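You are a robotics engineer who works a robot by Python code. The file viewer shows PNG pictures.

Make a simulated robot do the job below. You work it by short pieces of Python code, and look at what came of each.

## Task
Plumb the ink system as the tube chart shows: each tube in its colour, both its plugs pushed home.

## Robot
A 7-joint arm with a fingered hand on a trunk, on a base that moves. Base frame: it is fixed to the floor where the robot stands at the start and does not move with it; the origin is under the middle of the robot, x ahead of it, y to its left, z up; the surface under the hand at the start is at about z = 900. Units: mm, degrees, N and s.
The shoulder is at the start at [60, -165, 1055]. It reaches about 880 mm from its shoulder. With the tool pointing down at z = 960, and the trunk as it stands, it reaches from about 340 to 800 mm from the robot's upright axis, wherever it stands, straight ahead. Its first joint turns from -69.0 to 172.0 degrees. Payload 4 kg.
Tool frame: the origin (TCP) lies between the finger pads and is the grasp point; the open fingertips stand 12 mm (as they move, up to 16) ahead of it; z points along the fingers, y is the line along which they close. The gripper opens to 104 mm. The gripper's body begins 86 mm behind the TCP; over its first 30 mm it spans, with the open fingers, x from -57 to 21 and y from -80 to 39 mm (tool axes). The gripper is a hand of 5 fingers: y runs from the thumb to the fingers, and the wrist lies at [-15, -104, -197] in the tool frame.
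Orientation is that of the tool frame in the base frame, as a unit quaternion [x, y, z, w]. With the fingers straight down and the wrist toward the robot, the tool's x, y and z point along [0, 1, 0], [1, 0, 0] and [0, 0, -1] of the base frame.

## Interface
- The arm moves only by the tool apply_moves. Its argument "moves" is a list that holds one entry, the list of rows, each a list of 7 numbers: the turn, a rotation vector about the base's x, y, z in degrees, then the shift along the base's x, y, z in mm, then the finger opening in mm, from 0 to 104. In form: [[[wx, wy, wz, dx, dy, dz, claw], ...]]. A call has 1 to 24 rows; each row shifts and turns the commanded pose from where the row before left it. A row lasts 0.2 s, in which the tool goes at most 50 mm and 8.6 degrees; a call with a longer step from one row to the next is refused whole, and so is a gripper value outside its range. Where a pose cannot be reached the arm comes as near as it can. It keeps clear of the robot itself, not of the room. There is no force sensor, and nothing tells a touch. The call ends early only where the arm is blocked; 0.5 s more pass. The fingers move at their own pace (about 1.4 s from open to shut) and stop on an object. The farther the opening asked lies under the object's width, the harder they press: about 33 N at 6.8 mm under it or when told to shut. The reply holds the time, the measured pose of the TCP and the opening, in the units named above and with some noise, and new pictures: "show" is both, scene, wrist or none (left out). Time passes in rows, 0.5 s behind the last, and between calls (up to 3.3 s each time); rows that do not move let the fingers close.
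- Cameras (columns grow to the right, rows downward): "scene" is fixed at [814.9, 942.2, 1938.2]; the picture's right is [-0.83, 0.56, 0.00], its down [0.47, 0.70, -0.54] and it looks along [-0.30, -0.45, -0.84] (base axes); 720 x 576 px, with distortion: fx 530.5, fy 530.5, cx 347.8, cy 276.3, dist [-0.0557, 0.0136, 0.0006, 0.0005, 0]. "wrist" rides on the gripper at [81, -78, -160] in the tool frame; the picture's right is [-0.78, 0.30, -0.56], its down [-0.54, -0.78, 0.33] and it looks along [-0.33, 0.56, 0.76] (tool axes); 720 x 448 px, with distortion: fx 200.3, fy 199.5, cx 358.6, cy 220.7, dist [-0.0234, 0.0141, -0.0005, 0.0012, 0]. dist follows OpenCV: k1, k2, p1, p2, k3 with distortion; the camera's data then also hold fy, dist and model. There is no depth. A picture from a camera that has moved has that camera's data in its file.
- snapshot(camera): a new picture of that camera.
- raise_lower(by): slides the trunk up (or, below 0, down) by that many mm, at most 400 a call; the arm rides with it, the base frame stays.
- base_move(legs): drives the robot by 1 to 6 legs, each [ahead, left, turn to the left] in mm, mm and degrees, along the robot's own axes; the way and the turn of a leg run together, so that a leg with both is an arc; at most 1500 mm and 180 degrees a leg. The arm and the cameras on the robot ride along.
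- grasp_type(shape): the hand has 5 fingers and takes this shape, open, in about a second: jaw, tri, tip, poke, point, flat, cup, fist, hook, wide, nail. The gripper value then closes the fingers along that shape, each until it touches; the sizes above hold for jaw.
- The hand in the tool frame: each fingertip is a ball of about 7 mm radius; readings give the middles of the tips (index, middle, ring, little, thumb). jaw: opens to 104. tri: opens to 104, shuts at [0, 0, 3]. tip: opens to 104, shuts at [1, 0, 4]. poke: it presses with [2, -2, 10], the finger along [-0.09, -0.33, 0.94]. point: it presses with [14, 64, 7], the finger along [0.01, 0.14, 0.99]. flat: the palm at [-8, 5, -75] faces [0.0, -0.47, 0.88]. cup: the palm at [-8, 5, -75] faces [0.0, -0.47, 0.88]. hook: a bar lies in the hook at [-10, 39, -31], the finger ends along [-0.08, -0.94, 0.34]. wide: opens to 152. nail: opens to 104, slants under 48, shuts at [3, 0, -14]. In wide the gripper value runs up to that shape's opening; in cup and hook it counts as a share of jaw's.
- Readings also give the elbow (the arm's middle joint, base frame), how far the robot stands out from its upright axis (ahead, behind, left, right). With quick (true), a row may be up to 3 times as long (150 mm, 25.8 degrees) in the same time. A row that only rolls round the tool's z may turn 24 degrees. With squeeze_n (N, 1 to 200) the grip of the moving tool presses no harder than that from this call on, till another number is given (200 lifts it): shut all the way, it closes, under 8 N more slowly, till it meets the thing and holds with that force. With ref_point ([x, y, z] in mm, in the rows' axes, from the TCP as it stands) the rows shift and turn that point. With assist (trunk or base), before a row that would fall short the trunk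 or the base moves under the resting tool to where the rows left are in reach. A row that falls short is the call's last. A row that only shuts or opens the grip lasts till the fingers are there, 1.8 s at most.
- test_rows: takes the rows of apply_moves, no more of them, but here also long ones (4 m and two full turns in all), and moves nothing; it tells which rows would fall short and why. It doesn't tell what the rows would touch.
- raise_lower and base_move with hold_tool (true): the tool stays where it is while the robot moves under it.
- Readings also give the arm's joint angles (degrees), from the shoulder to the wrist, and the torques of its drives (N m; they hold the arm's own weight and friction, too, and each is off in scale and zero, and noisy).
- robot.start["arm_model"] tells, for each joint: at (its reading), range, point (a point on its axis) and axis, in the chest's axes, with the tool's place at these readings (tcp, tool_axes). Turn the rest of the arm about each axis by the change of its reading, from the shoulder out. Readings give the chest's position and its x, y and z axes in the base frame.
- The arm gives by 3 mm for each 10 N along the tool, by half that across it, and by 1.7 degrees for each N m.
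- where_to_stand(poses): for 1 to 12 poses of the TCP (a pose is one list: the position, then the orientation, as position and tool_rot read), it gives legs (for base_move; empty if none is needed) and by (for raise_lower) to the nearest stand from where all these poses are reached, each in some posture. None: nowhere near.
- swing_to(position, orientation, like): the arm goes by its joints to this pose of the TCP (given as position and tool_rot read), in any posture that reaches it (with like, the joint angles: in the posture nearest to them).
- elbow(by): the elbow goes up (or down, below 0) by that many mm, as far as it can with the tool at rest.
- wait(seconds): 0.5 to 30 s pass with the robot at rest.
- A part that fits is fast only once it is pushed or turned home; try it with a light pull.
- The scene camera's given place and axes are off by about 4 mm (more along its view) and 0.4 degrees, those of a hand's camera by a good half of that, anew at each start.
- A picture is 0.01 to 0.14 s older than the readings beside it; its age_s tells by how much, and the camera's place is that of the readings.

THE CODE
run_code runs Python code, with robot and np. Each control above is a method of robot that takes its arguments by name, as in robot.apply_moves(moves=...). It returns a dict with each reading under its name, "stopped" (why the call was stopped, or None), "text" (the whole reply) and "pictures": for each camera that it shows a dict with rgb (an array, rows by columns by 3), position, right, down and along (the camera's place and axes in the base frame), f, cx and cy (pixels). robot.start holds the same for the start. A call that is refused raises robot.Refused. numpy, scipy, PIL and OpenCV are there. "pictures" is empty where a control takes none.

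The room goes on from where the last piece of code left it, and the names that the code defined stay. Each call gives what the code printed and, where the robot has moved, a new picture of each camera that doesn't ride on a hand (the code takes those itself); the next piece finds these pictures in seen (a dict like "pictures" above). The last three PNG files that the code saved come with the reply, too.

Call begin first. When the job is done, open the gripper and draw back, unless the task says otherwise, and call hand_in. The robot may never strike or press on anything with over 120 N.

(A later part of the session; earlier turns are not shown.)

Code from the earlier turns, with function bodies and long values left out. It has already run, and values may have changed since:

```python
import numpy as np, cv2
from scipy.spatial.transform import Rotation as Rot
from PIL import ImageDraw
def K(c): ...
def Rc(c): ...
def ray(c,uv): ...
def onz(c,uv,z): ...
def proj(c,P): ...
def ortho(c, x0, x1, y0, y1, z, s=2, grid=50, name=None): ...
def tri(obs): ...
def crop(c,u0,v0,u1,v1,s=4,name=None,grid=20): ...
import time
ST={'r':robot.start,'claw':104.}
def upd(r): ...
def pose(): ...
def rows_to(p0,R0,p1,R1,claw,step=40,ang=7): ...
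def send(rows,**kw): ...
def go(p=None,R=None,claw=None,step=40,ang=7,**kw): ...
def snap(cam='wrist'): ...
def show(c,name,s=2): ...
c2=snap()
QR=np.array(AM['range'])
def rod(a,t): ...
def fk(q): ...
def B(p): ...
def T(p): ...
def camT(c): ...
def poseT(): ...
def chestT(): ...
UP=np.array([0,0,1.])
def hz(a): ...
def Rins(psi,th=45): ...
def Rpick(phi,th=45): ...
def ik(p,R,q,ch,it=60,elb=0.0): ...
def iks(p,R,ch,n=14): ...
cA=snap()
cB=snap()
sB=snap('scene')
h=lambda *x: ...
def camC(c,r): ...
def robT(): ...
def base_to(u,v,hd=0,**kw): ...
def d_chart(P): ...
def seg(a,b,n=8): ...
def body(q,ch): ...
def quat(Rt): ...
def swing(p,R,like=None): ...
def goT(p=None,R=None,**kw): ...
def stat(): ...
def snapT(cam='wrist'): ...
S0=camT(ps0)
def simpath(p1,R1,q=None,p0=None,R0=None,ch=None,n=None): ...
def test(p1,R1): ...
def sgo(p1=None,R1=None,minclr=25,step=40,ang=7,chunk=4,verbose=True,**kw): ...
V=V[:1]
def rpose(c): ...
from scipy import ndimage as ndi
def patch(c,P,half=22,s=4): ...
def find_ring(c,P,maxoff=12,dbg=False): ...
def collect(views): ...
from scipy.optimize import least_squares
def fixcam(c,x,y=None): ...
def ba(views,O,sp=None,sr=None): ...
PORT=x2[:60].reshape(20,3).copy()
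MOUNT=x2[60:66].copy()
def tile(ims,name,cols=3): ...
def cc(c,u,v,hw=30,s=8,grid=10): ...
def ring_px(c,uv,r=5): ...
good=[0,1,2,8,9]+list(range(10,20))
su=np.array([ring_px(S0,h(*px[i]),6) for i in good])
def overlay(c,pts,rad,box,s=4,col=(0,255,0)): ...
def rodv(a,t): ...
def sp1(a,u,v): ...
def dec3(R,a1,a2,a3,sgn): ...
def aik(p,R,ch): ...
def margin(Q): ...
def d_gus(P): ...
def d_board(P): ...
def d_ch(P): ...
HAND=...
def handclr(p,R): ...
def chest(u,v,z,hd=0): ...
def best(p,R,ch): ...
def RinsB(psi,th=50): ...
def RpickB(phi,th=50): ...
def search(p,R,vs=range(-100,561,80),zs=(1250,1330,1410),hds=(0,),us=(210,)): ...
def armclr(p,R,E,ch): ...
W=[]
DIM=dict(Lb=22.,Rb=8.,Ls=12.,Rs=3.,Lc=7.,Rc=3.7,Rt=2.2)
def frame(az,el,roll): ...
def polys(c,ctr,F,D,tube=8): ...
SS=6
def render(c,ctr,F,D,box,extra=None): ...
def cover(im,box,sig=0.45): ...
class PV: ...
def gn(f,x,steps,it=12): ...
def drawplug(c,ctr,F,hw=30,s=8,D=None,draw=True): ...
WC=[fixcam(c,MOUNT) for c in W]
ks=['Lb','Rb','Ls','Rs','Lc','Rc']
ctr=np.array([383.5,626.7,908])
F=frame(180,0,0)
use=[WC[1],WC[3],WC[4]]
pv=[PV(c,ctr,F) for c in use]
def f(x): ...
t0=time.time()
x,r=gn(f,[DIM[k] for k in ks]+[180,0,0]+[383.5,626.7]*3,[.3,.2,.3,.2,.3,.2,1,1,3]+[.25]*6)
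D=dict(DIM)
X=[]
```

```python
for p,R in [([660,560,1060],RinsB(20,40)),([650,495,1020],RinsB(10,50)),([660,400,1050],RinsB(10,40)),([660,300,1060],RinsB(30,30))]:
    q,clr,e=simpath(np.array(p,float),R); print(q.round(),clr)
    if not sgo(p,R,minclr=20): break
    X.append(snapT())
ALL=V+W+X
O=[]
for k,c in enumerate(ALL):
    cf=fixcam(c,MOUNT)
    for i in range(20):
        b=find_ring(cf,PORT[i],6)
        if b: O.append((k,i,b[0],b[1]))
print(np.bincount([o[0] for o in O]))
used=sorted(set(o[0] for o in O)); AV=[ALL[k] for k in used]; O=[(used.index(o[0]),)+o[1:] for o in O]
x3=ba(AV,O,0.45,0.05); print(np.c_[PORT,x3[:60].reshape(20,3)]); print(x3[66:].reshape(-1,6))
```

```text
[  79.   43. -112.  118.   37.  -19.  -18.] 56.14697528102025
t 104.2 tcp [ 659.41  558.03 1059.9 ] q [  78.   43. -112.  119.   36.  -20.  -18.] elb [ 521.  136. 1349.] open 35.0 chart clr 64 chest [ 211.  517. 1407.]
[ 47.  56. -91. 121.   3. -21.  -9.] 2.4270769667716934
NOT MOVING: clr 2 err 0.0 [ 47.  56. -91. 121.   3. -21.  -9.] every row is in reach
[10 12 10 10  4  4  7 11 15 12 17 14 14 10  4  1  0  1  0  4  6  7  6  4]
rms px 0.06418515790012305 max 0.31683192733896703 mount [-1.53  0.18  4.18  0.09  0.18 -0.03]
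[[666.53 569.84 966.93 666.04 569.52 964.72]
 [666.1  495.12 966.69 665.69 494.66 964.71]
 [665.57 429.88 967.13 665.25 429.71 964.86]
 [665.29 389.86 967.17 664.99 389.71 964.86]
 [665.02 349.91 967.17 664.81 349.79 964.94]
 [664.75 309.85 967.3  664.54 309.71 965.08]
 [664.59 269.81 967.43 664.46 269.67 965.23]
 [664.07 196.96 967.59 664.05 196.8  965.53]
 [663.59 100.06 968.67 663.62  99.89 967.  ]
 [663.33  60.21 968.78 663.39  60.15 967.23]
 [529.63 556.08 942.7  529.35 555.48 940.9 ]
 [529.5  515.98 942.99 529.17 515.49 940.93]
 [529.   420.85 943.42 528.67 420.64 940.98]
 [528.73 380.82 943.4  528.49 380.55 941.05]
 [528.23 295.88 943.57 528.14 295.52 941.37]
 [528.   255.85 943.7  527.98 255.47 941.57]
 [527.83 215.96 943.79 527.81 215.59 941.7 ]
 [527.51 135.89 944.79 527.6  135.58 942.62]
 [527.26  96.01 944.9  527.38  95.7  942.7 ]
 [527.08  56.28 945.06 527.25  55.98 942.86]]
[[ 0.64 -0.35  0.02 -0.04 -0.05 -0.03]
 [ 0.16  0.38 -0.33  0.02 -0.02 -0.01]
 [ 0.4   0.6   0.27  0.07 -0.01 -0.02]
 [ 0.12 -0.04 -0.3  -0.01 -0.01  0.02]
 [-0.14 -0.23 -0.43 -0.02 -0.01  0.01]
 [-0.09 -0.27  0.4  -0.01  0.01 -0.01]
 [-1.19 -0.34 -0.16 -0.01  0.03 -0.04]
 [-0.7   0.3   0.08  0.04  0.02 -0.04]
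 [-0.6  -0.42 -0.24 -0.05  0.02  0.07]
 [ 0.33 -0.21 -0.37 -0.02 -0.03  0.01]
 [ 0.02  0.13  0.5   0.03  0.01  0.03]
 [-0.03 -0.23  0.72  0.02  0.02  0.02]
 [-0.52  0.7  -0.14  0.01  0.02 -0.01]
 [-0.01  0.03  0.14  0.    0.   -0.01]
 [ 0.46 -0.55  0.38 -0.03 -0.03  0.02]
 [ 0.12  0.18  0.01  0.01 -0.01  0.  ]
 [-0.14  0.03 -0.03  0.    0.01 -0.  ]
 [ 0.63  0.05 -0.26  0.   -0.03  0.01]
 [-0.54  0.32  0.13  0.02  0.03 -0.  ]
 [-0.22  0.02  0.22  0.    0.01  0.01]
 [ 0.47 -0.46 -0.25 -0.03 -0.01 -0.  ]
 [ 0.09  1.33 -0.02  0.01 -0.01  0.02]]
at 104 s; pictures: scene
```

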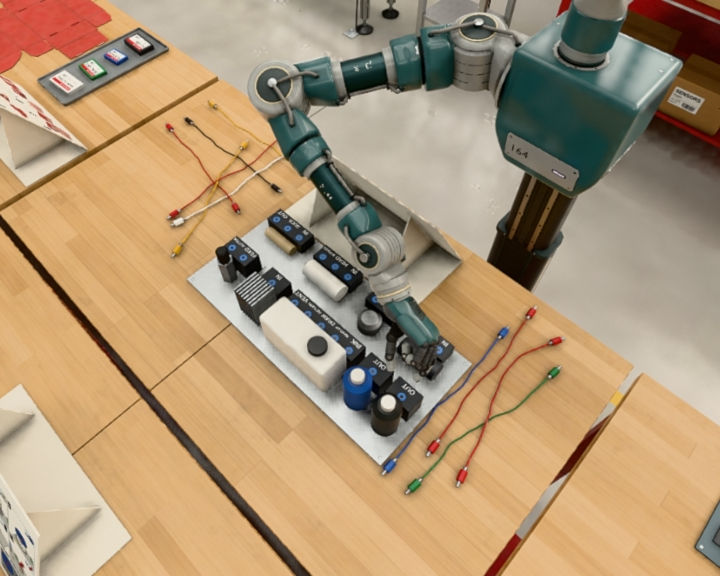

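```python
PORT=x3[:60].reshape(20,3).copy(); MOUNT=x3[60:66].copy()
ARAD=np.r_[55,55,55,50,50,55,58,62,62,52,48,42,40,42,44,48]
def body(q,ch):
    tp,tR,P,A=fk(q); cp,cR=ch; P=P@cR.T+cp; tp=cR@tp+cp; tR=cR@tR
    return np.vstack([seg(P[1],P[3]),seg(P[3],P[5]),HAND[:,:3]@tR.T+tp]),np.r_[ARAD,HAND[:,3]]
def bclr(q,ch):
    pts,rad=body(q,ch); d=d_ch(pts)-rad; b=d_board(pts)-rad
    big=np.r_[np.arange(16),16+np.arange(17,len(HAND))]
    return min(d.min(),b[big].min()+8), b[16:33].min()
def ikd(p,R,q,ch,it=4):
    cp,cR=ch; p=cR.T@(np.array(p)-cp);R=cR.T@R;q=np.array(q,float)
    for k in range(it+1):
        tp,tR,P,A=fk(q); e=np.r_[p-tp,200*Rot.from_matrix(R@tR.T).as_rotvec()]
        if k==it or np.linalg.norm(e)<.3: break
        J=np.vstack([np.cross(A,tp-P).T,200*A.T])
        dq=J.T@np.linalg.solve(J@J.T+30*np.eye(6),e); qn=q+np.degrees(dq)
        hit=(qn<QR[:,0]+1)|(qn>QR[:,1]-1)
        if hit.any():
            J[:,hit]=0; dq=J.T@np.linalg.solve(J@J.T+30*np.eye(6),e); qn=q+np.degrees(dq)
        q=np.clip(qn,QR[:,0]+1,QR[:,1]-1)
    return q,np.linalg.norm(e)
def simpath(p1,R1,q=None,p0=None,R0=None,ch=None,full=False):
    if q is None: q=np.array(ST['r']['joint angles'])
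    if p0 is None: p0,R0=poseT()
    if ch is None: ch=chestT()
    rv=Rot.from_matrix(R1@R0.T).as_rotvec(); dp=np.array(p1)-p0
    n=max(2,int(np.linalg.norm(dp)/20),int(np.degrees(np.linalg.norm(rv))/5))
    C=[];Fc=[];emax=0;mm=1e9
    for t in np.linspace(0,1,n+1)[1:]:
        q,e=ikd(p0+t*dp,Rot.from_rotvec(rv*t).as_matrix()@R0,q,ch)
        a,b=bclr(q,ch);C.append(a);Fc.append(b); emax=max(emax,e); mm=min(mm,margin(q))
    if full: return q,np.array(C),np.array(Fc),emax,mm
    return q,min(C),emax
def stat():
    r=ST['r'];p,R=poseT()
    print('t',r['time'],'tcp',p,'q',np.round(r['joint angles']),'elb',T(r['elbow']).round(),'open',r['opening'],'clr',np.round(bclr(r['joint angles'],chestT())),'chest',chestT()[0].round())
def elbow_opts():
    p,R=poseT();ch=chestT();q=np.array(ST['r']['joint angles']); Q,E=aik(p,R,ch)
    if not len(Q): return []
    k=np.argmin(np.abs(Q-q).max(1)); out=[]; seen={k}; cur=k; z0=E[k,2]
    while True:
        d=np.abs(Q-Q[cur]).max(1); de=np.linalg.norm(E-E[cur],axis=1)
        c=[j for j in range(len(Q)) if j not in seen and d[j]<50 and de[j]<35 and E[j,2]>E[cur,2]+1]
        if not c: break
        cur=min(c,key=lambda j:d[j]); seen.add(cur)
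        if margin(Q[cur])<6: break
        out.append((E[cur,2]-z0,Q[cur]))
    return out
def ego(p1=None,R1=None,want=45,minclr=20,finger=-1,**kw):
    p0,R0=poseT(); p1=p0 if p1 is None else np.array(p1,float); R1=R0 if R1 is None else R1
    q,C,Fc,e,mm=simpath(p1,R1,full=True)
    if Fc.min()<finger: print('NOT MOVING: finger clearance',Fc.round()); return False
    if C.min()<want:
        bestv=(C.min(),0)
        for dz,qq in elbow_opts():
            q2,c2,e2=simpath(p1,R1,q=qq)
            if e2<2 and c2>bestv[0]+4 and bclr(qq,chestT())[0]>minclr: bestv=(c2,dz)
            if bestv[0]>=want: break
        if bestv[1]>8:
            upd(robot.elbow(by=float(bestv[1]))); print('elbow +',round(bestv[1]))
    return sgo(p1,R1,minclr=minclr,**kw)
for p,R in [([650,495,1020],RinsB(10,50)),([660,400,1050],RinsB(10,40)),([660,300,1060],RinsB(30,30))]:
    if not ego(p,R): break
    X.append(snapT())
show(X[-1],'w.png')
```

```text
elbow + 71
t 106.9 tcp [ 651.78  495.32 1016.8 ] q [  76.   50. -125.  122.  -28.  -26.   35.] elb [ 488.  101. 1334.] open 35.0 clr [35. 27.] chest [ 212.  516. 1397.]
t 107.9 tcp [ 658.56  397.33 1053.2 ] q [ 100.   63. -141.  123.  -16.   -4.   34.] elb [ 433.   53. 1410.] open 35.0 clr [46. 45.] chest [ 210.  515. 1397.]
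t 109.2 tcp [ 659.29  300.24 1059.3 ] q [ 109.   68. -143.  104.  -30.   41.   39.] elb [ 409.   45. 1428.] open 35.0 clr [102.  48.] chest [ 211.  514. 1397.]
at 109 s; pictures: scene, w.png
```

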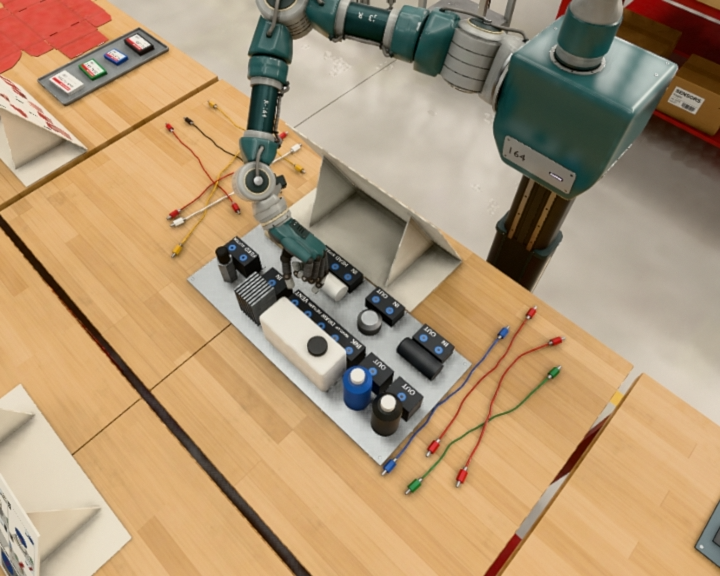

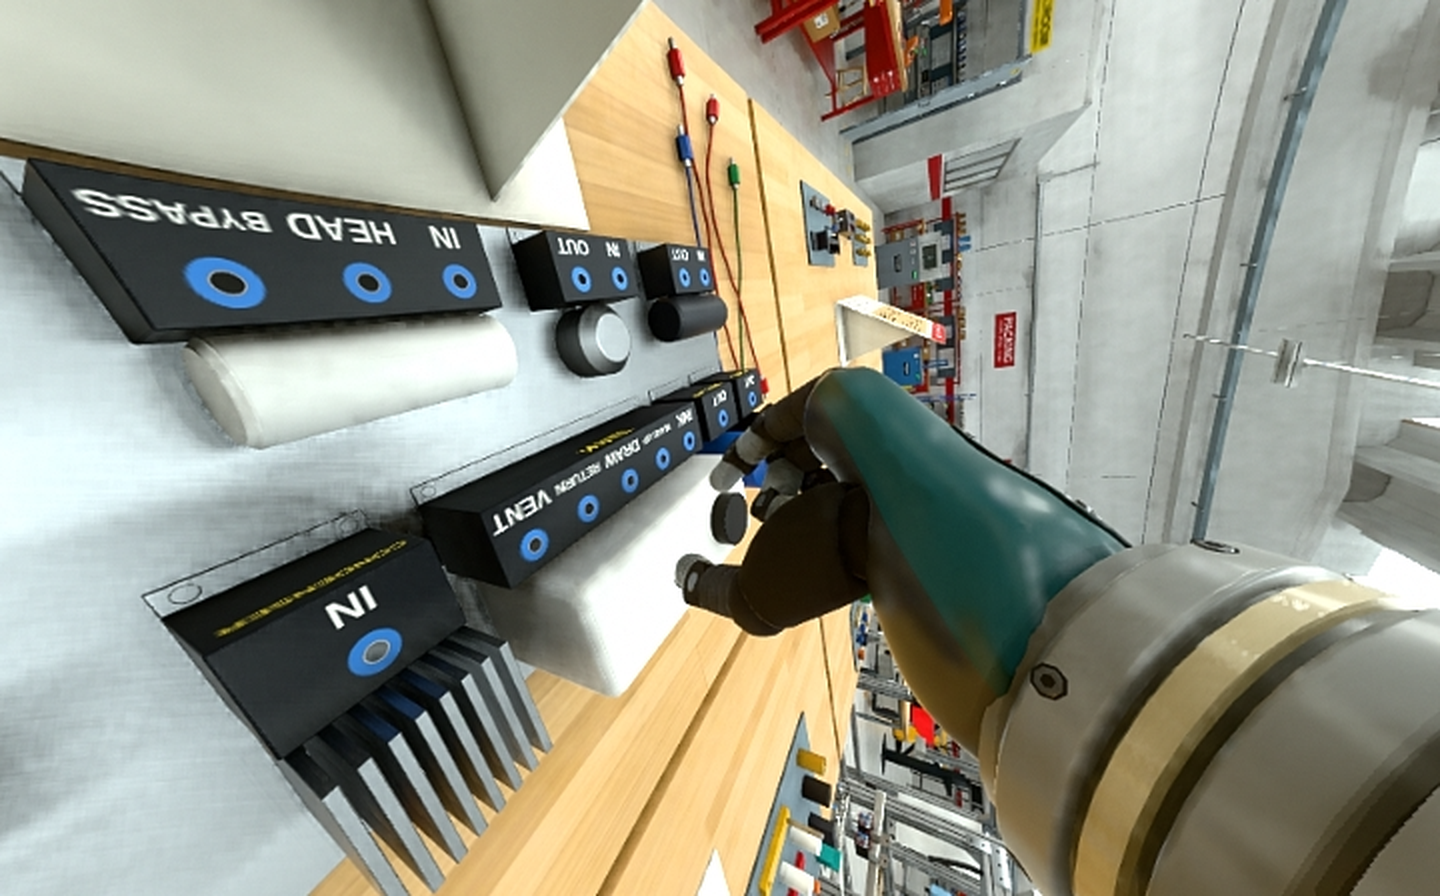

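```python
ALL=V+W+X
O=[]
for k,c in enumerate(ALL):
    cf=fixcam(c,MOUNT)
    for i in range(20):
        b=find_ring(cf,PORT[i],6)
        if b: O.append((k,i,b[0],b[1]))
used=sorted(set(o[0] for o in O)); AV=[ALL[k] for k in used]; O=[(used.index(o[0]),)+o[1:] for o in O]
x3=ba(AV,O,0.45,0.05); PORT=x3[:60].reshape(20,3).copy(); MOUNT=x3[60:66].copy(); print(PORT)
AC={used[k]:fixcam(c,MOUNT,x3[66+6*k:72+6*k]) for k,c in enumerate(AV)}
# camera in the tool frame (mean over all views)
ts=[];rs=[]
for c in ALL:
    p,R=rpose(c); cf=fixcam(c,MOUNT); ts.append(R.T@(cf['position']-p)); rs.append(R.T@Rc(cf))
CT=np.mean(ts,0); CR=Rot.from_matrix(rs).mean().as_matrix(); print(CT,np.std(ts,0))
def toolcam(c):
    d=dict(c); d['position']=CT; d['right'],d['down'],d['along']=CR.T; return d
def tool_from_cam(c):
    R=Rc(c)@CR.T; return c['position']-R@CT,R
def zscan(a,b,box,zs):
    out=[]
    for z in zs:
        A=[np.array(ortho(c,*box,z,s=1.5,grid=0)).astype(np.float32).mean(2) for c in(a,b)]
        A=[cv2.GaussianBlur(q,(0,0),1.5)-cv2.GaussianBlur(q,(0,0),8) for q in A]
        out.append(np.corrcoef(A[0].ravel(),A[1].ravel())[0,1])
    k=np.argmax(out); return zs[k],round(out[k],2)
zs=np.arange(892,908,.5)
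print(zscan(AC[5],AC[2],(300,470,460,600),zs),zscan(AC[5],AC[7],(330,470,480,600),zs),zscan(AC[5],AC[15],(300,470,460,600),zs),zscan(AC[13],AC[9],(300,480,-25,10),zs))
ims=[]
for cl in (104,60,15):
    go(claw=cl); send([[0,0,0,0,0,0,cl]]); c=toolcam(snapT()); ft=np.array(ST['r']['fingertips'])[[0,4]]; print(ft)
    for p in ft:
        uv=proj(c,p).astype(int); ims.append(overlay(c,[p],[7],(uv[0]-20,uv[1]-20,uv[0]+20,uv[1]+20),10))
tile(ims,'a.png',2)
```

```text
rms px 0.06364906766393683 max 0.33846490764142345 mount [-1.36  0.32  4.34  0.12  0.19 -0.03]
[[666.3  569.7  964.49]
 [665.95 494.82 964.45]
 [665.54 429.87 964.55]
 [665.24 389.87 964.58]
 [665.03 349.85 964.63]
 [664.76 309.8  964.73]
 [664.64 269.81 964.77]
 [664.21 196.91 965.07]
 [663.75  99.91 966.69]
 [663.52  60.16 966.8 ]
 [529.59 555.66 940.69]
 [529.4  515.67 940.7 ]
 [528.9  420.8  940.73]
 [528.68 380.72 940.76]
 [528.28 295.71 941.  ]
 [528.1  255.67 941.16]
 [527.93 215.79 941.33]
 [527.71 135.68 942.23]
 [527.49  95.79 942.29]
 [527.35  56.03 942.46]]
[  80.25  -75.76 -154.47] [1.04 0.81 0.97]
(np.float64(901.5), np.float64(0.16)) (np.float64(901.0), np.float64(0.17)) (np.float64(900.0), np.float64(0.06)) (np.float64(907.5), np.float64(0.12))
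[[  0.9  58.7   1.9]
 [  0.2 -58.6   0.9]]
[[  0.1  37.    3.3]
 [  0.3 -38.1   3.1]]
[[ -0.1  13.4   3.8]
 [  0.4 -15.4   3. ]]
at 119 s; pictures: scene, a.png
```

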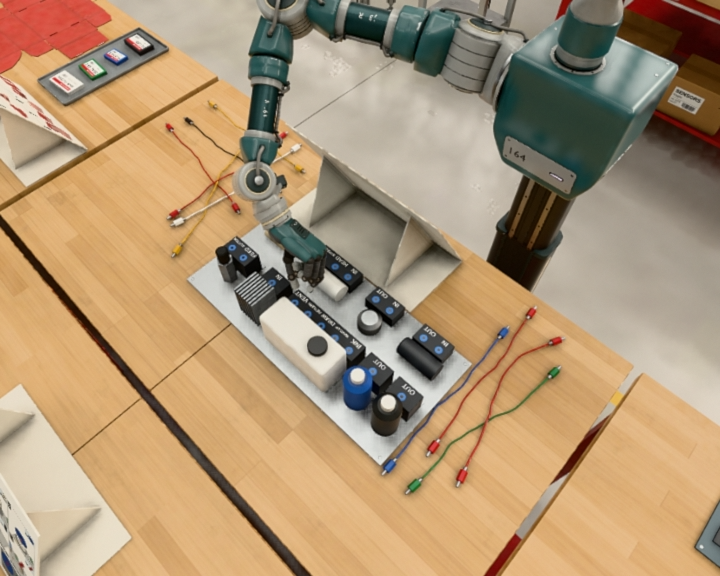

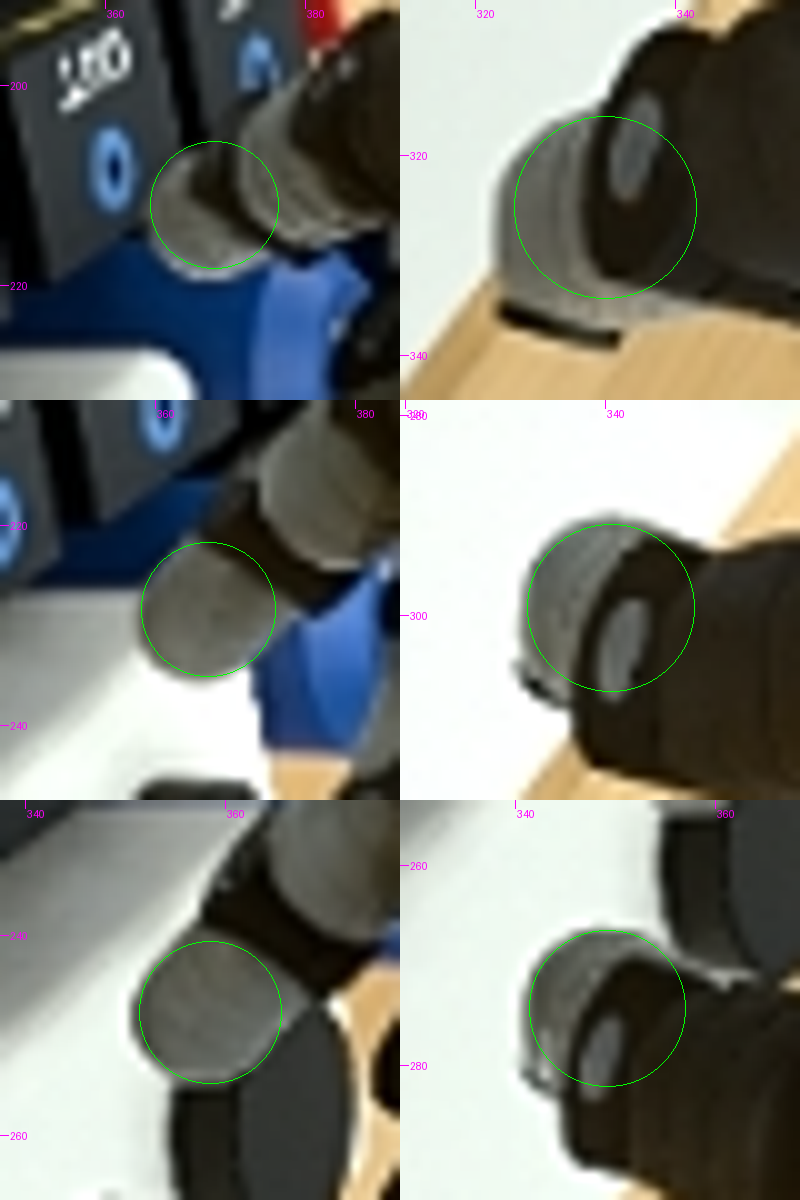

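```python
s=least_squares(lambda x:np.r_[((proj(fixcam(S0,x),PORT[good])-su)/.3).ravel(),x[:3]/5,x[3:]/.4],np.zeros(6),loss='soft_l1'); SM=s.x; SC=fixcam(S0,SM)
def wcam(): return fixcam(snapT(),MOUNT)
def scam(): return fixcam(snapT('scene'),SM)
PIN=np.array([0.8,-0.3,3.5])
go(claw=40)
ok=ego([650,520,1110],RinsB(10,30)) and ego([600,600,1110],Rins(180,5)) and ego([450,640,1060],RpickB(180))
ortho(SC,250,850,560,900,907,s=2,name='o.png')
```

```text
t 122.4 tcp [ 650.22  519.61 1106.8 ] q [  93.   48. -115.  126. -125.   27.  165.] elb [ 506.  114. 1402.] open 38.7 clr [62. 84.] chest [ 213.  517. 1397.]
t 125.2 tcp [ 602.17  600.61 1113.9 ] q [  89.   31. -106.  112.  -84.   39.  167.] elb [ 571.  197. 1397.] open 38.7 clr [150. 125.] chest [ 212.  518. 1408.]
t 127.6 tcp [ 450.98  642.27 1058.6 ] q [  71.   24. -106.  108.  -64.   42.  164.] elb [ 570.  234. 1294.] open 38.7 clr [111. 127.] chest [ 212.  518. 1408.]
at 128 s; pictures: scene, o.png
```

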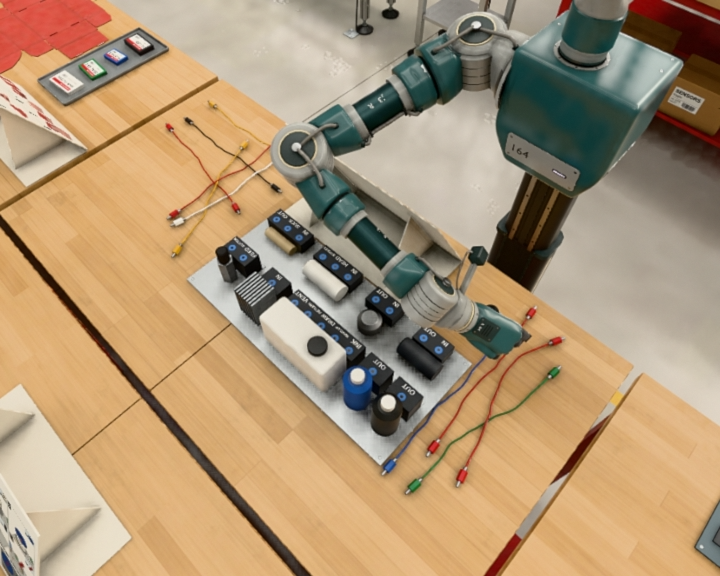

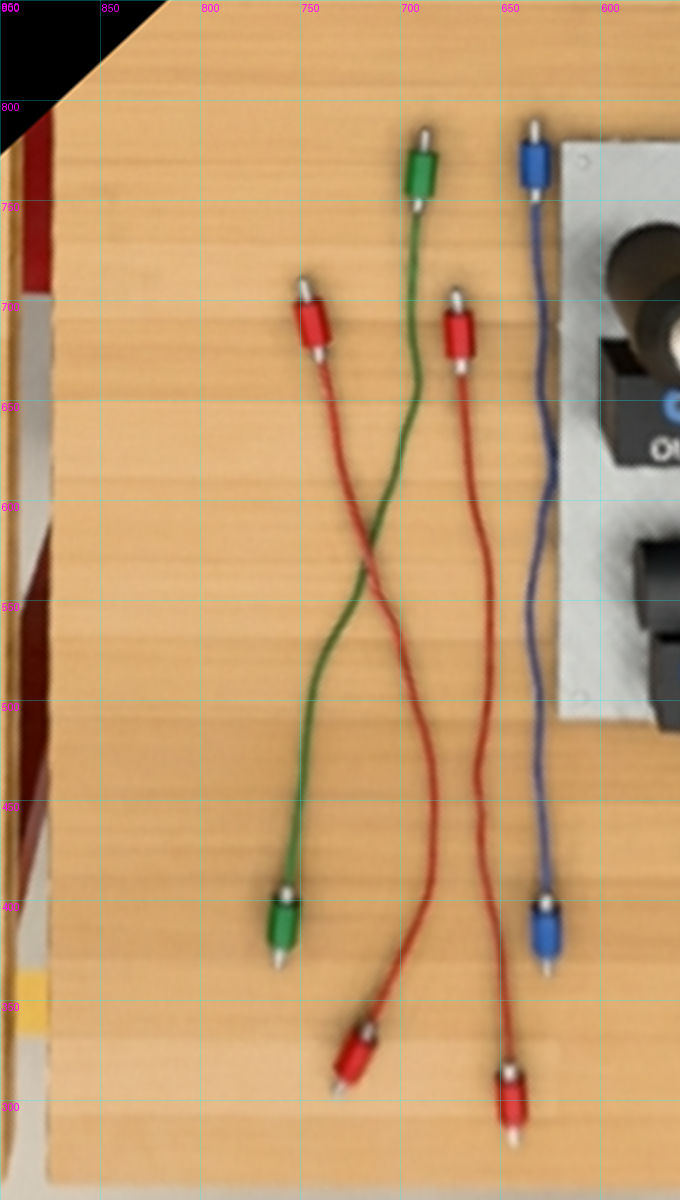

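```python
def rep(p,R,n=4,**kw):
    kw.setdefault('vs',range(-180,561,53)); kw.setdefault('zs',(1250,1330,1410))
    o=search(np.array(p,float),R,**kw); b,c=handclr(np.array(p,float),R)
    print('hand clr board',b[2:].min().round(),'chart',c.min().round())
    for t in o[:n]: print('  s',round(t[0]),t[1:5],t[5].round(),t[6].round(),'clr',round(t[7]))
rep([300,644,910],RpickB(182),hds=(0,25))
rep([385,627,910],RpickB(180),hds=(0,25))
rep([682,671,910],RpickB(2),hds=(0,))
rep([682,671,910],Rpick(2),hds=(0,))
rep([768,632,910],RpickB(0),hds=(0,))
rep([768,632,910],Rpick(0),hds=(0,))
```

```text
hand clr board 10.0 chart 63.0
  s 26 (210, 403, 1330, 25) [  66.   17. -121.  112.   43.  -15.   64.] [ 637.  329. 1186.] clr 51
  s 25 (210, 456, 1330, 25) [  64.   26. -123.  120.   37.  -16.   63.] [ 639.  329. 1183.] clr 52
  s 25 (210, 350, 1330, 25) [  68.    9. -120.  104.   54.  -14.   59.] [ 628.  325. 1193.] clr 48
  s 22 (210, 297, 1330, 25) [  69.    1. -120.   95.   72.  -12.   45.] [ 612.  317. 1199.] clr 42
hand clr board 10.0 chart 76.0
  s 30 (210, 403, 1410, 25) [  47.   28. -102.   95.   95.  -24.   -8.] [ 594.  245. 1195.] clr 58
  s 30 (210, 350, 1410, 25) [  50.   19. -105.   88.  100.  -23.   -8.] [ 598.  247. 1198.] clr 58
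  s 30 (210, 456, 1410, 25) [  47.   36. -105.  101.   97.  -22.  -13.] [ 596.  254. 1210.] clr 58
  s 30 (210, 509, 1410, 25) [  46.   43. -108.  106.  102.  -20.  -21.] [ 592.  263. 1227.] clr 58
hand clr board 10.0 chart 300.0
  s 2 (210, 509, 1330, 0) [  65.  -21. -117.   65.   44. -108. -161.] [ 547.  481. 1190.] clr 13
  s 1 (210, 509, 1410, 0) [  47.  -22. -108.   48.   20. -102. -171.] [ 489.  488. 1194.] clr 6
  s 1 (210, 509, 1250, 0) [  83.  -22. -120.   77.   64. -108. -155.] [ 573.  490. 1203.] clr 5
hand clr board 8.0 chart 141.0
  s 30 (210, 509, 1410, 0) [  60.   12. -118.   88.  -16.  -37.   38.] [ 554.  292. 1233.] clr 59
  s 27 (210, 456, 1410, 0) [  59.    4. -116.   81.  -11.  -38.   36.] [ 554.  287. 1225.] clr 53
  s 25 (210, 509, 1330, 0) [  74.   12. -123.  101.   -6.  -43.   41.] [ 589.  292. 1229.] clr 52
  s 24 (210, 456, 1330, 0) [  73.    4. -121.   94.   -1.  -44.   39.] [ 591.  287. 1221.] clr 47
hand clr board -5.0 chart 312.0
  s 7 (210, 509, 1330, 0) [  66.  -16. -113.   56. -141.  101.    9.] [ 558.  457. 1191.] clr 17
  s 5 (210, 509, 1250, 0) [  85.  -18. -123.   68.   64.  -99. -164.] [ 585.  464. 1215.] clr 13
  s 2 (210, 509, 1410, 0) [  50.  -22. -105.   34. -159.   91.    2.] [ 503.  488. 1210.] clr 21
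  s -11 (210, 456, 1250, 0) [  73.  -23. -109.   54. -135.  106.    5.] [ 559.  442. 1156.] clr -21
hand clr board -22.0 chart 188.0
  s 14 (210, 509, 1410, 0) [  55.   16. -104.   77.   -7.  -23.   21.] [ 538.  267. 1218.] clr 26
  s 14 (210, 509, 1330, 0) [  69.   19. -111.   90.    2.  -30.   24.] [ 572.  251. 1208.] clr 26
  s 14 (210, 456, 1330, 0) [  69.   11. -111.   84.    5.  -32.   24.] [ 580.  246. 1202.] clr 26
  s 14 (210, 456, 1410, 0) [  55.    8. -104.   71.   -5.  -24.   20.] [ 544.  262. 1213.] clr 26
at 128 s; pictures: none, as the robot has not moved
```

```python
ims=[]
for c in (camT(cA),camT(cB),camT(c2)):
    u,v,_=T([*c['r']['robot x, y, heading'][:2],0])
    for z in (245,60):
        im=ortho(fixcam(c,MOUNT),u-300,u+300,v-300,v+300,z,s=0.9,grid=0); d=ImageDraw.Draw(im)
        d.ellipse([54,54,486,486],outline=(255,0,0)); d.rectangle([54,54,486,486],outline=(255,255,0)); ims.append(im)
tile(ims[::2]+ims[1::2],'a.png',3)
crop(sB,390,160,540,290,7,name='b.png')
```

```text
at 128 s; pictures: a.png, b.png
```

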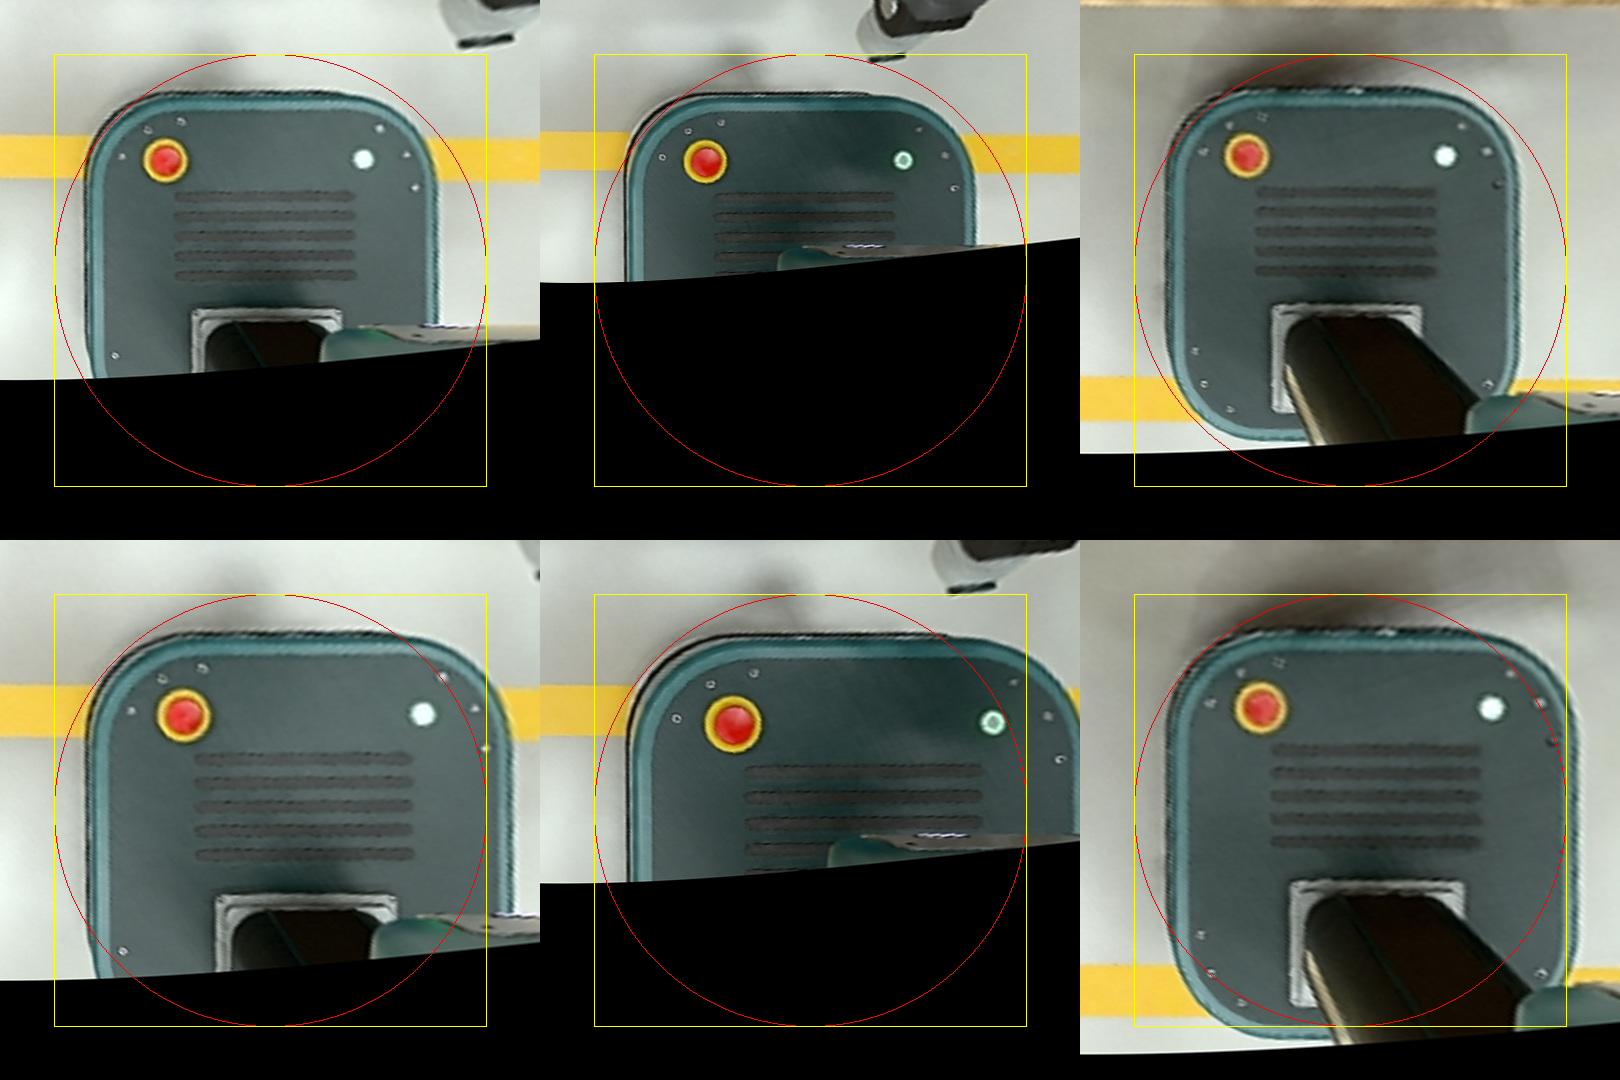

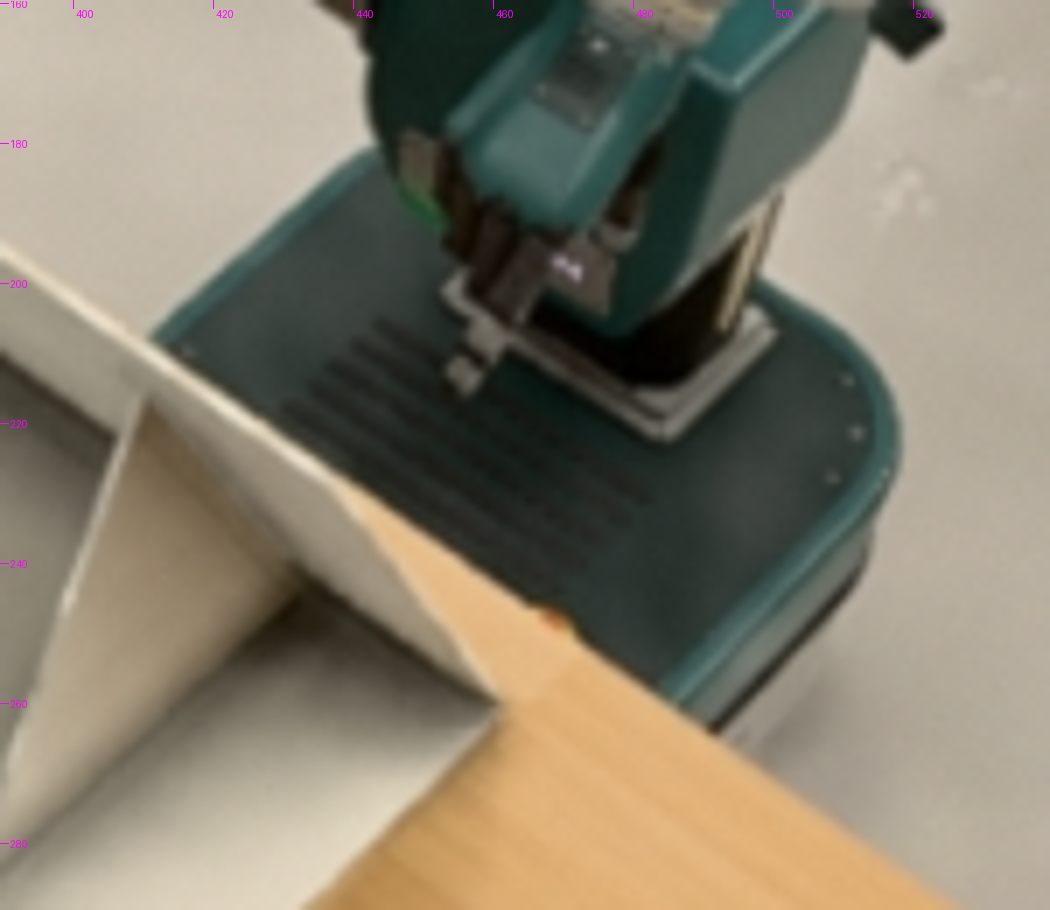

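```python
def base_check(u,v,hd,dz=0):
    u0,v0,h0=robT(); cp,cR=chestT(); q=ST['r']['joint angles']; m=[]
    for t in np.linspace(0,1,6): m.append(bclr(q,chest(u0,v0,cp[2],h0+t*(hd-h0))))
    for t in np.linspace(0,1,12): m.append(bclr(q,chest(u0+t*(u-u0),v0+t*(v-v0),cp[2],hd)))
    return np.min(m,0)
def bgo(u,v,hd,minclr=25):
    assert u<=218 and -170<=v<=560 and -35<=hd<=36
    c=base_check(u,v,hd)
    if c[0]<minclr or c[1]<15: print('NO base move, clr',c); return False
    print('base',np.round(base_to(u,v,hd),1)); return True
bgo(208,410,25); stat()
R=RpickB(182); p=np.array([380,660,1060.])
Q,E=aik(p,R,chestT()); m=margin(Q); c=armclr(p,R,E,chestT())
for k in np.argsort(-np.minimum(m,c/2))[:8]: print(Q[k].round(),E[k].round(),m[k].round(),c[k].round())
```

```text
base [208.5 405.3  25.3]
t 130.8 tcp [ 375.39  623.24 1060.4 ] q [  71.   24. -106.  108.  -64.   42.  164.] elb [ 652.  304. 1298.] open 38.7 clr [116. 149.] chest [ 211.  407. 1407.]
[  73.   26. -111.  114.   89.  -22.   23.] [ 660.  292. 1309.] 30.0 91.0
[  78.   24. -116.  114.   92.  -17.   23.] [ 666.  306. 1333.] 30.0 94.0
[ 63.  29. -99. 114.  84. -32.  22.] [ 642.  270. 1262.] 30.0 85.0
[  68.   28. -105.  114.   86.  -27.   23.] [ 652.  280. 1286.] 30.0 88.0
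[ 57.  29. -93. 114.  82. -38.  21.] [ 629.  261. 1239.] 30.0 81.0
[ 51.  29. -87. 114.  80. -43.  20.] [ 615.  254. 1216.] 30.0 75.0
[ 46.  29. -80. 114.  78. -48.  18.] [ 598.  249. 1195.] 30.0 65.0
[  83.   22. -122.  114.   96.  -12.   22.] [ 669.  321. 1356.] 25.0 95.0
at 131 s; pictures: scene
```

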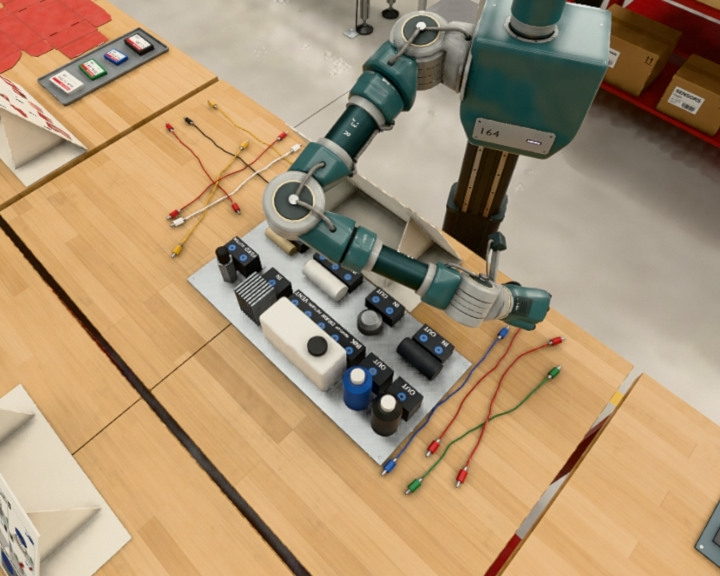

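```python
def sw(p,R,like=None,minclr=40,pref=None):
    p=np.array(p,float); ch=chestT(); Q,E=aik(p,R,ch); q0=np.array(ST['r']['joint angles'])
    if not len(Q): print('no IK'); return False
    if like is None:
        sc=np.minimum(np.minimum(margin(Q),30),armclr(p,R,E,ch)/3)-0.01*np.abs(Q-q0).sum(1); k=np.argmax(sc)
    else: k=np.argmin(np.linalg.norm(Q-like,axis=1))
    C=np.array([bclr(q0+t*(Q[k]-q0),ch) for t in np.linspace(0,1,25)]).min(0)
    print('swing to',Q[k].round(),'clr',C.round())
    if C.min()<minclr: print('NOT SWINGING'); return False
    try: swing(p,R,Q[k])
    except robot.Refused as e: print('refused',e); return False
    stat(); return True
def fit_lying(c,guess,phi,z=907.,mask=None,roll=0,free_el=False):
    x=np.array([guess[0],guess[1],phi,roll,0.])
    for rep_ in range(2):
        pv=PV(c,np.r_[x[:2],z],frame(x[2],x[4],x[3]),mask=mask,band=4-rep_)
        n=5 if free_el else 4
        xx,r=gn(lambda y:pv.res(np.r_[y[:2],z],frame(y[2],y[4] if free_el else 0,y[3])),x[:n],[.4,.4,1.5,4,1.5][:n]); x[:n]=xx
    return np.r_[x[:2],z],frame(x[2],x[4],x[3]),x,r.std()
def grasp_tcp(ctr,a,R,back=2.,dz=1.):
    return ctr-back*a+dz*UP-R@PIN
ok=ego([470,680,1140],RpickB(190)) and sw([470,680,1140],RpickB(185),[78,24,-112,110,100,-25,5])
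R=RpickB(182)
ok=ok and ego([360,665,1000],R) and ego([325,662,940],R)
c=wcam(); ctr,F,x,rs=fit_lying(c,[300,644],182); print(x,rs)
drawplug(c,ctr,F).save('a.png')
```

```text
t 132.1 tcp [ 469.96  680.51 1139.  ] q [  82.   27. -102.  102.  -53.   41.  170.] elb [ 669.  296. 1360.] open 38.7 clr [171. 206.] chest [ 211.  407. 1407.]
swing to [ 77.  30. -96. 105. 116. -41.   0.] clr [161. 206.]
t 136.3 tcp [ 469.23  680.46 1139.9 ] q [ 74.  30. -93. 105. 113. -43.   2.] elb [ 662.  273. 1319.] open 38.7 clr [156. 208.] chest [ 213.  407. 1407.]
t 138.4 tcp [ 360.65  663.6  1000.6 ] q [  62.   24. -109.  108.   81.  -22.   22.] elb [ 634.  294. 1251.] open 38.7 clr [65. 91.] chest [ 211.  407. 1408.]
t 139.3 tcp [324.85 662.3  938.  ] q [  54.   20. -111.  101.   72.  -19.   24.] elb [ 606.  307. 1207.] open 38.7 clr [48. 29.] chest [ 211.  407. 1408.]
[300.3  642.84 181.97   1.71   0.  ] 14.984194807954717
at 139 s; pictures: scene, a.png
```

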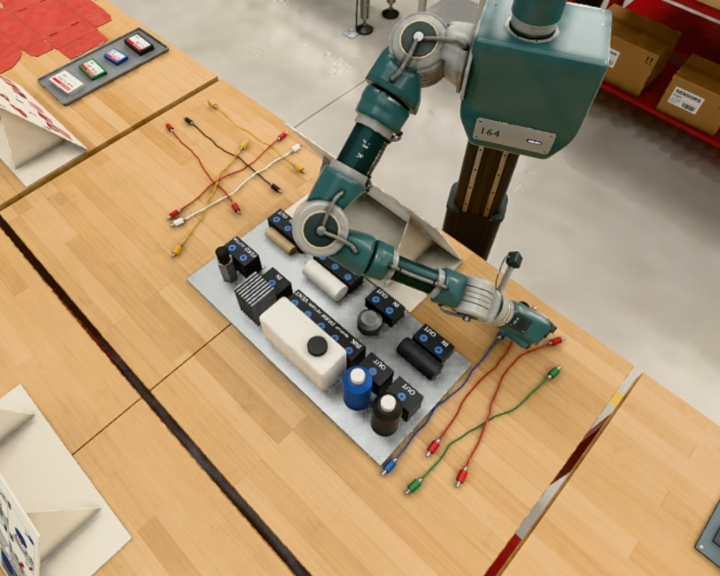

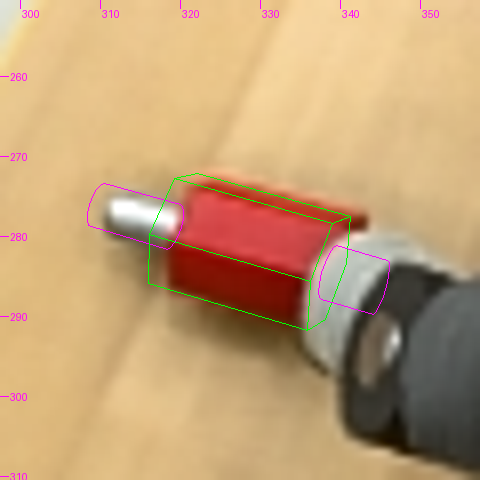

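```python
def hand_mask(c,op=None,index=True,grow=1.5):
    op=c['r']['opening'] if op is None else op; tc=toolcam(c); m=np.zeros(c['rgb'].shape[:2],np.uint8); y=op/2+7.3
    def ball(p,r):
        p=np.array(p,float); uv=proj(tc,p); rr=r/((p-CT)@CR[:,2])*tc['f']+grow
        cv2.circle(m,tuple(int(v) for v in np.round(uv*16)),int(rr*16),1,-1,cv2.LINE_8,4)
    ball([.8,-y,3],7.2); ball([.5,-y-7,-12],7.5); ball([0,-y*.8-14,-25],9); ball([-2,-y*.6-18,-45],12); ball([-6,-30,-60],17)
    if index: ball([.8,y,3.7],7.2); ball([1,y+8,-11],8); ball([3,y*.8+22,-30],9)
    return m>0
ctr,F,x,rs=fit_lying(c,[302,643],182,mask=hand_mask(c)); print(x,rs)
cm=dict(c); cm['rgb']=np.where(hand_mask(c)[...,None],c['rgb']//2+[0,100,0],c['rgb']).astype(np.uint8)
a1=drawplug(cm,ctr,F)
def rel(d=(0,0,0),rv=(0,0,0),claw=None,n=None,**kw):
    if claw is not None: ST['claw']=claw
    d=B(d);rv=B(rv); n=n or max(1,int(np.ceil(np.linalg.norm(d)/15)),int(np.ceil(np.linalg.norm(rv)/5)))
    return send([list(rv/n)+list(d/n)+[ST['claw']]]*n,**kw)
def est_tool(c):
    p1,R1=tool_from_cam(c); p2,R2=rpose(c); return .75*p1+.25*p2,R1
def move_est(c,p,R=None,**kw):
    p0,R0=est_tool(c); rv=np.zeros(3) if R is None else Rot.from_matrix(R@R0.T).as_rotvec(degrees=True)
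    return rel(np.array(p)-p0,rv,**kw)
R=RpickB(x[2]); g=grasp_tcp(ctr,F[:,0],R); print(g)
move_est(c,g+[0,0,22],R,claw=34); c=wcam(); move_est(c,g+[0,0,5],R); c=wcam(); print(est_tool(c)[0]-g); stat()
ctr2,F2,x2_,rs=fit_lying(c,ctr,x[2],mask=hand_mask(c)); print(x2_,rs)
cm=dict(c); cm['rgb']=np.where(hand_mask(c)[...,None],c['rgb']//2+[0,100,0],c['rgb']).astype(np.uint8)
tile([a1,drawplug(cm,ctr2,F2),drawplug(c,ctr2,F2,draw=False)],'a.png')
```

```text
[302.93 642.96 185.27   4.19   0.  ] 10.907663601292123
[307.75 643.71 910.17]
[-0.09  0.08  5.56]
t 141.2 tcp [307.   643.37 916.2 ] q [  54.   19. -116.  100.   77.  -16.   17.] elb [ 604.  311. 1205.] open 33.0 clr [46.  7.] chest [ 211.  407. 1408.]
[302.96 643.21 183.98  -1.03   0.  ] 10.65418331240776
at 141 s; pictures: scene, a.png
```

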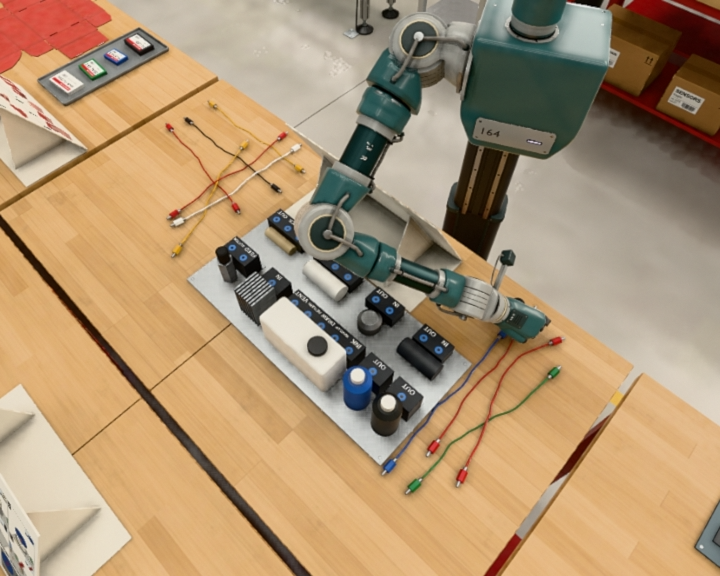

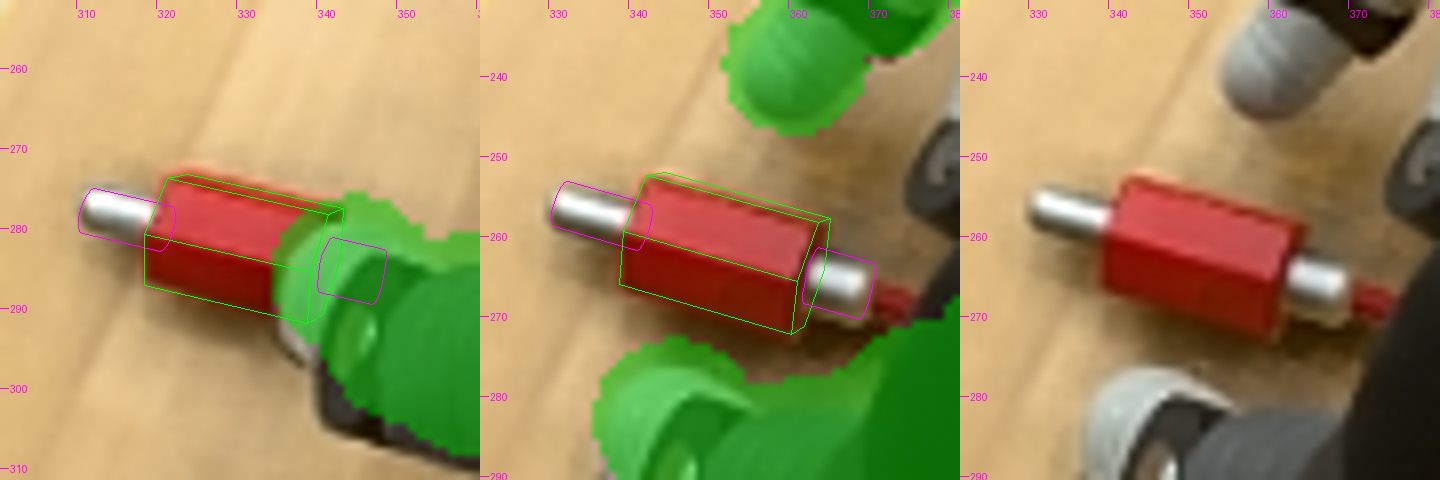

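```python
g=grasp_tcp(ctr2,F2[:,0],RpickB(184)); move_est(c,g,RpickB(184)); c0=wcam(); print(est_tool(c0)[0]-g, ST['r']['fingertips'][0],ST['r']['fingertips'][4])
r=rel(claw=0,squeeze_n=25); r=rel(n=2); c1_=wcam(); print(r['opening'],r['fingertips'][0],r['fingertips'][4])
r=rel([0,0,25],n=3); c2_=wcam(); print(r['opening'],r['fingertips'][0],r['fingertips'][4])
tile([cc(q,355,262,36,7) for q in (c0,c1_,c2_)],'a.png')
```

```text
[-0.51  0.18  1.61] [-0.2, 23.8, 4.6] [0.8, -24.5, 3.1]
6.4 [1.8, 8.4, 4.3] [1.8, -12.7, 3.1]
6.2 [0.7, 8.5, 3.7] [0.6, -14.0, 3.4]
at 145 s; pictures: scene, a.png
```

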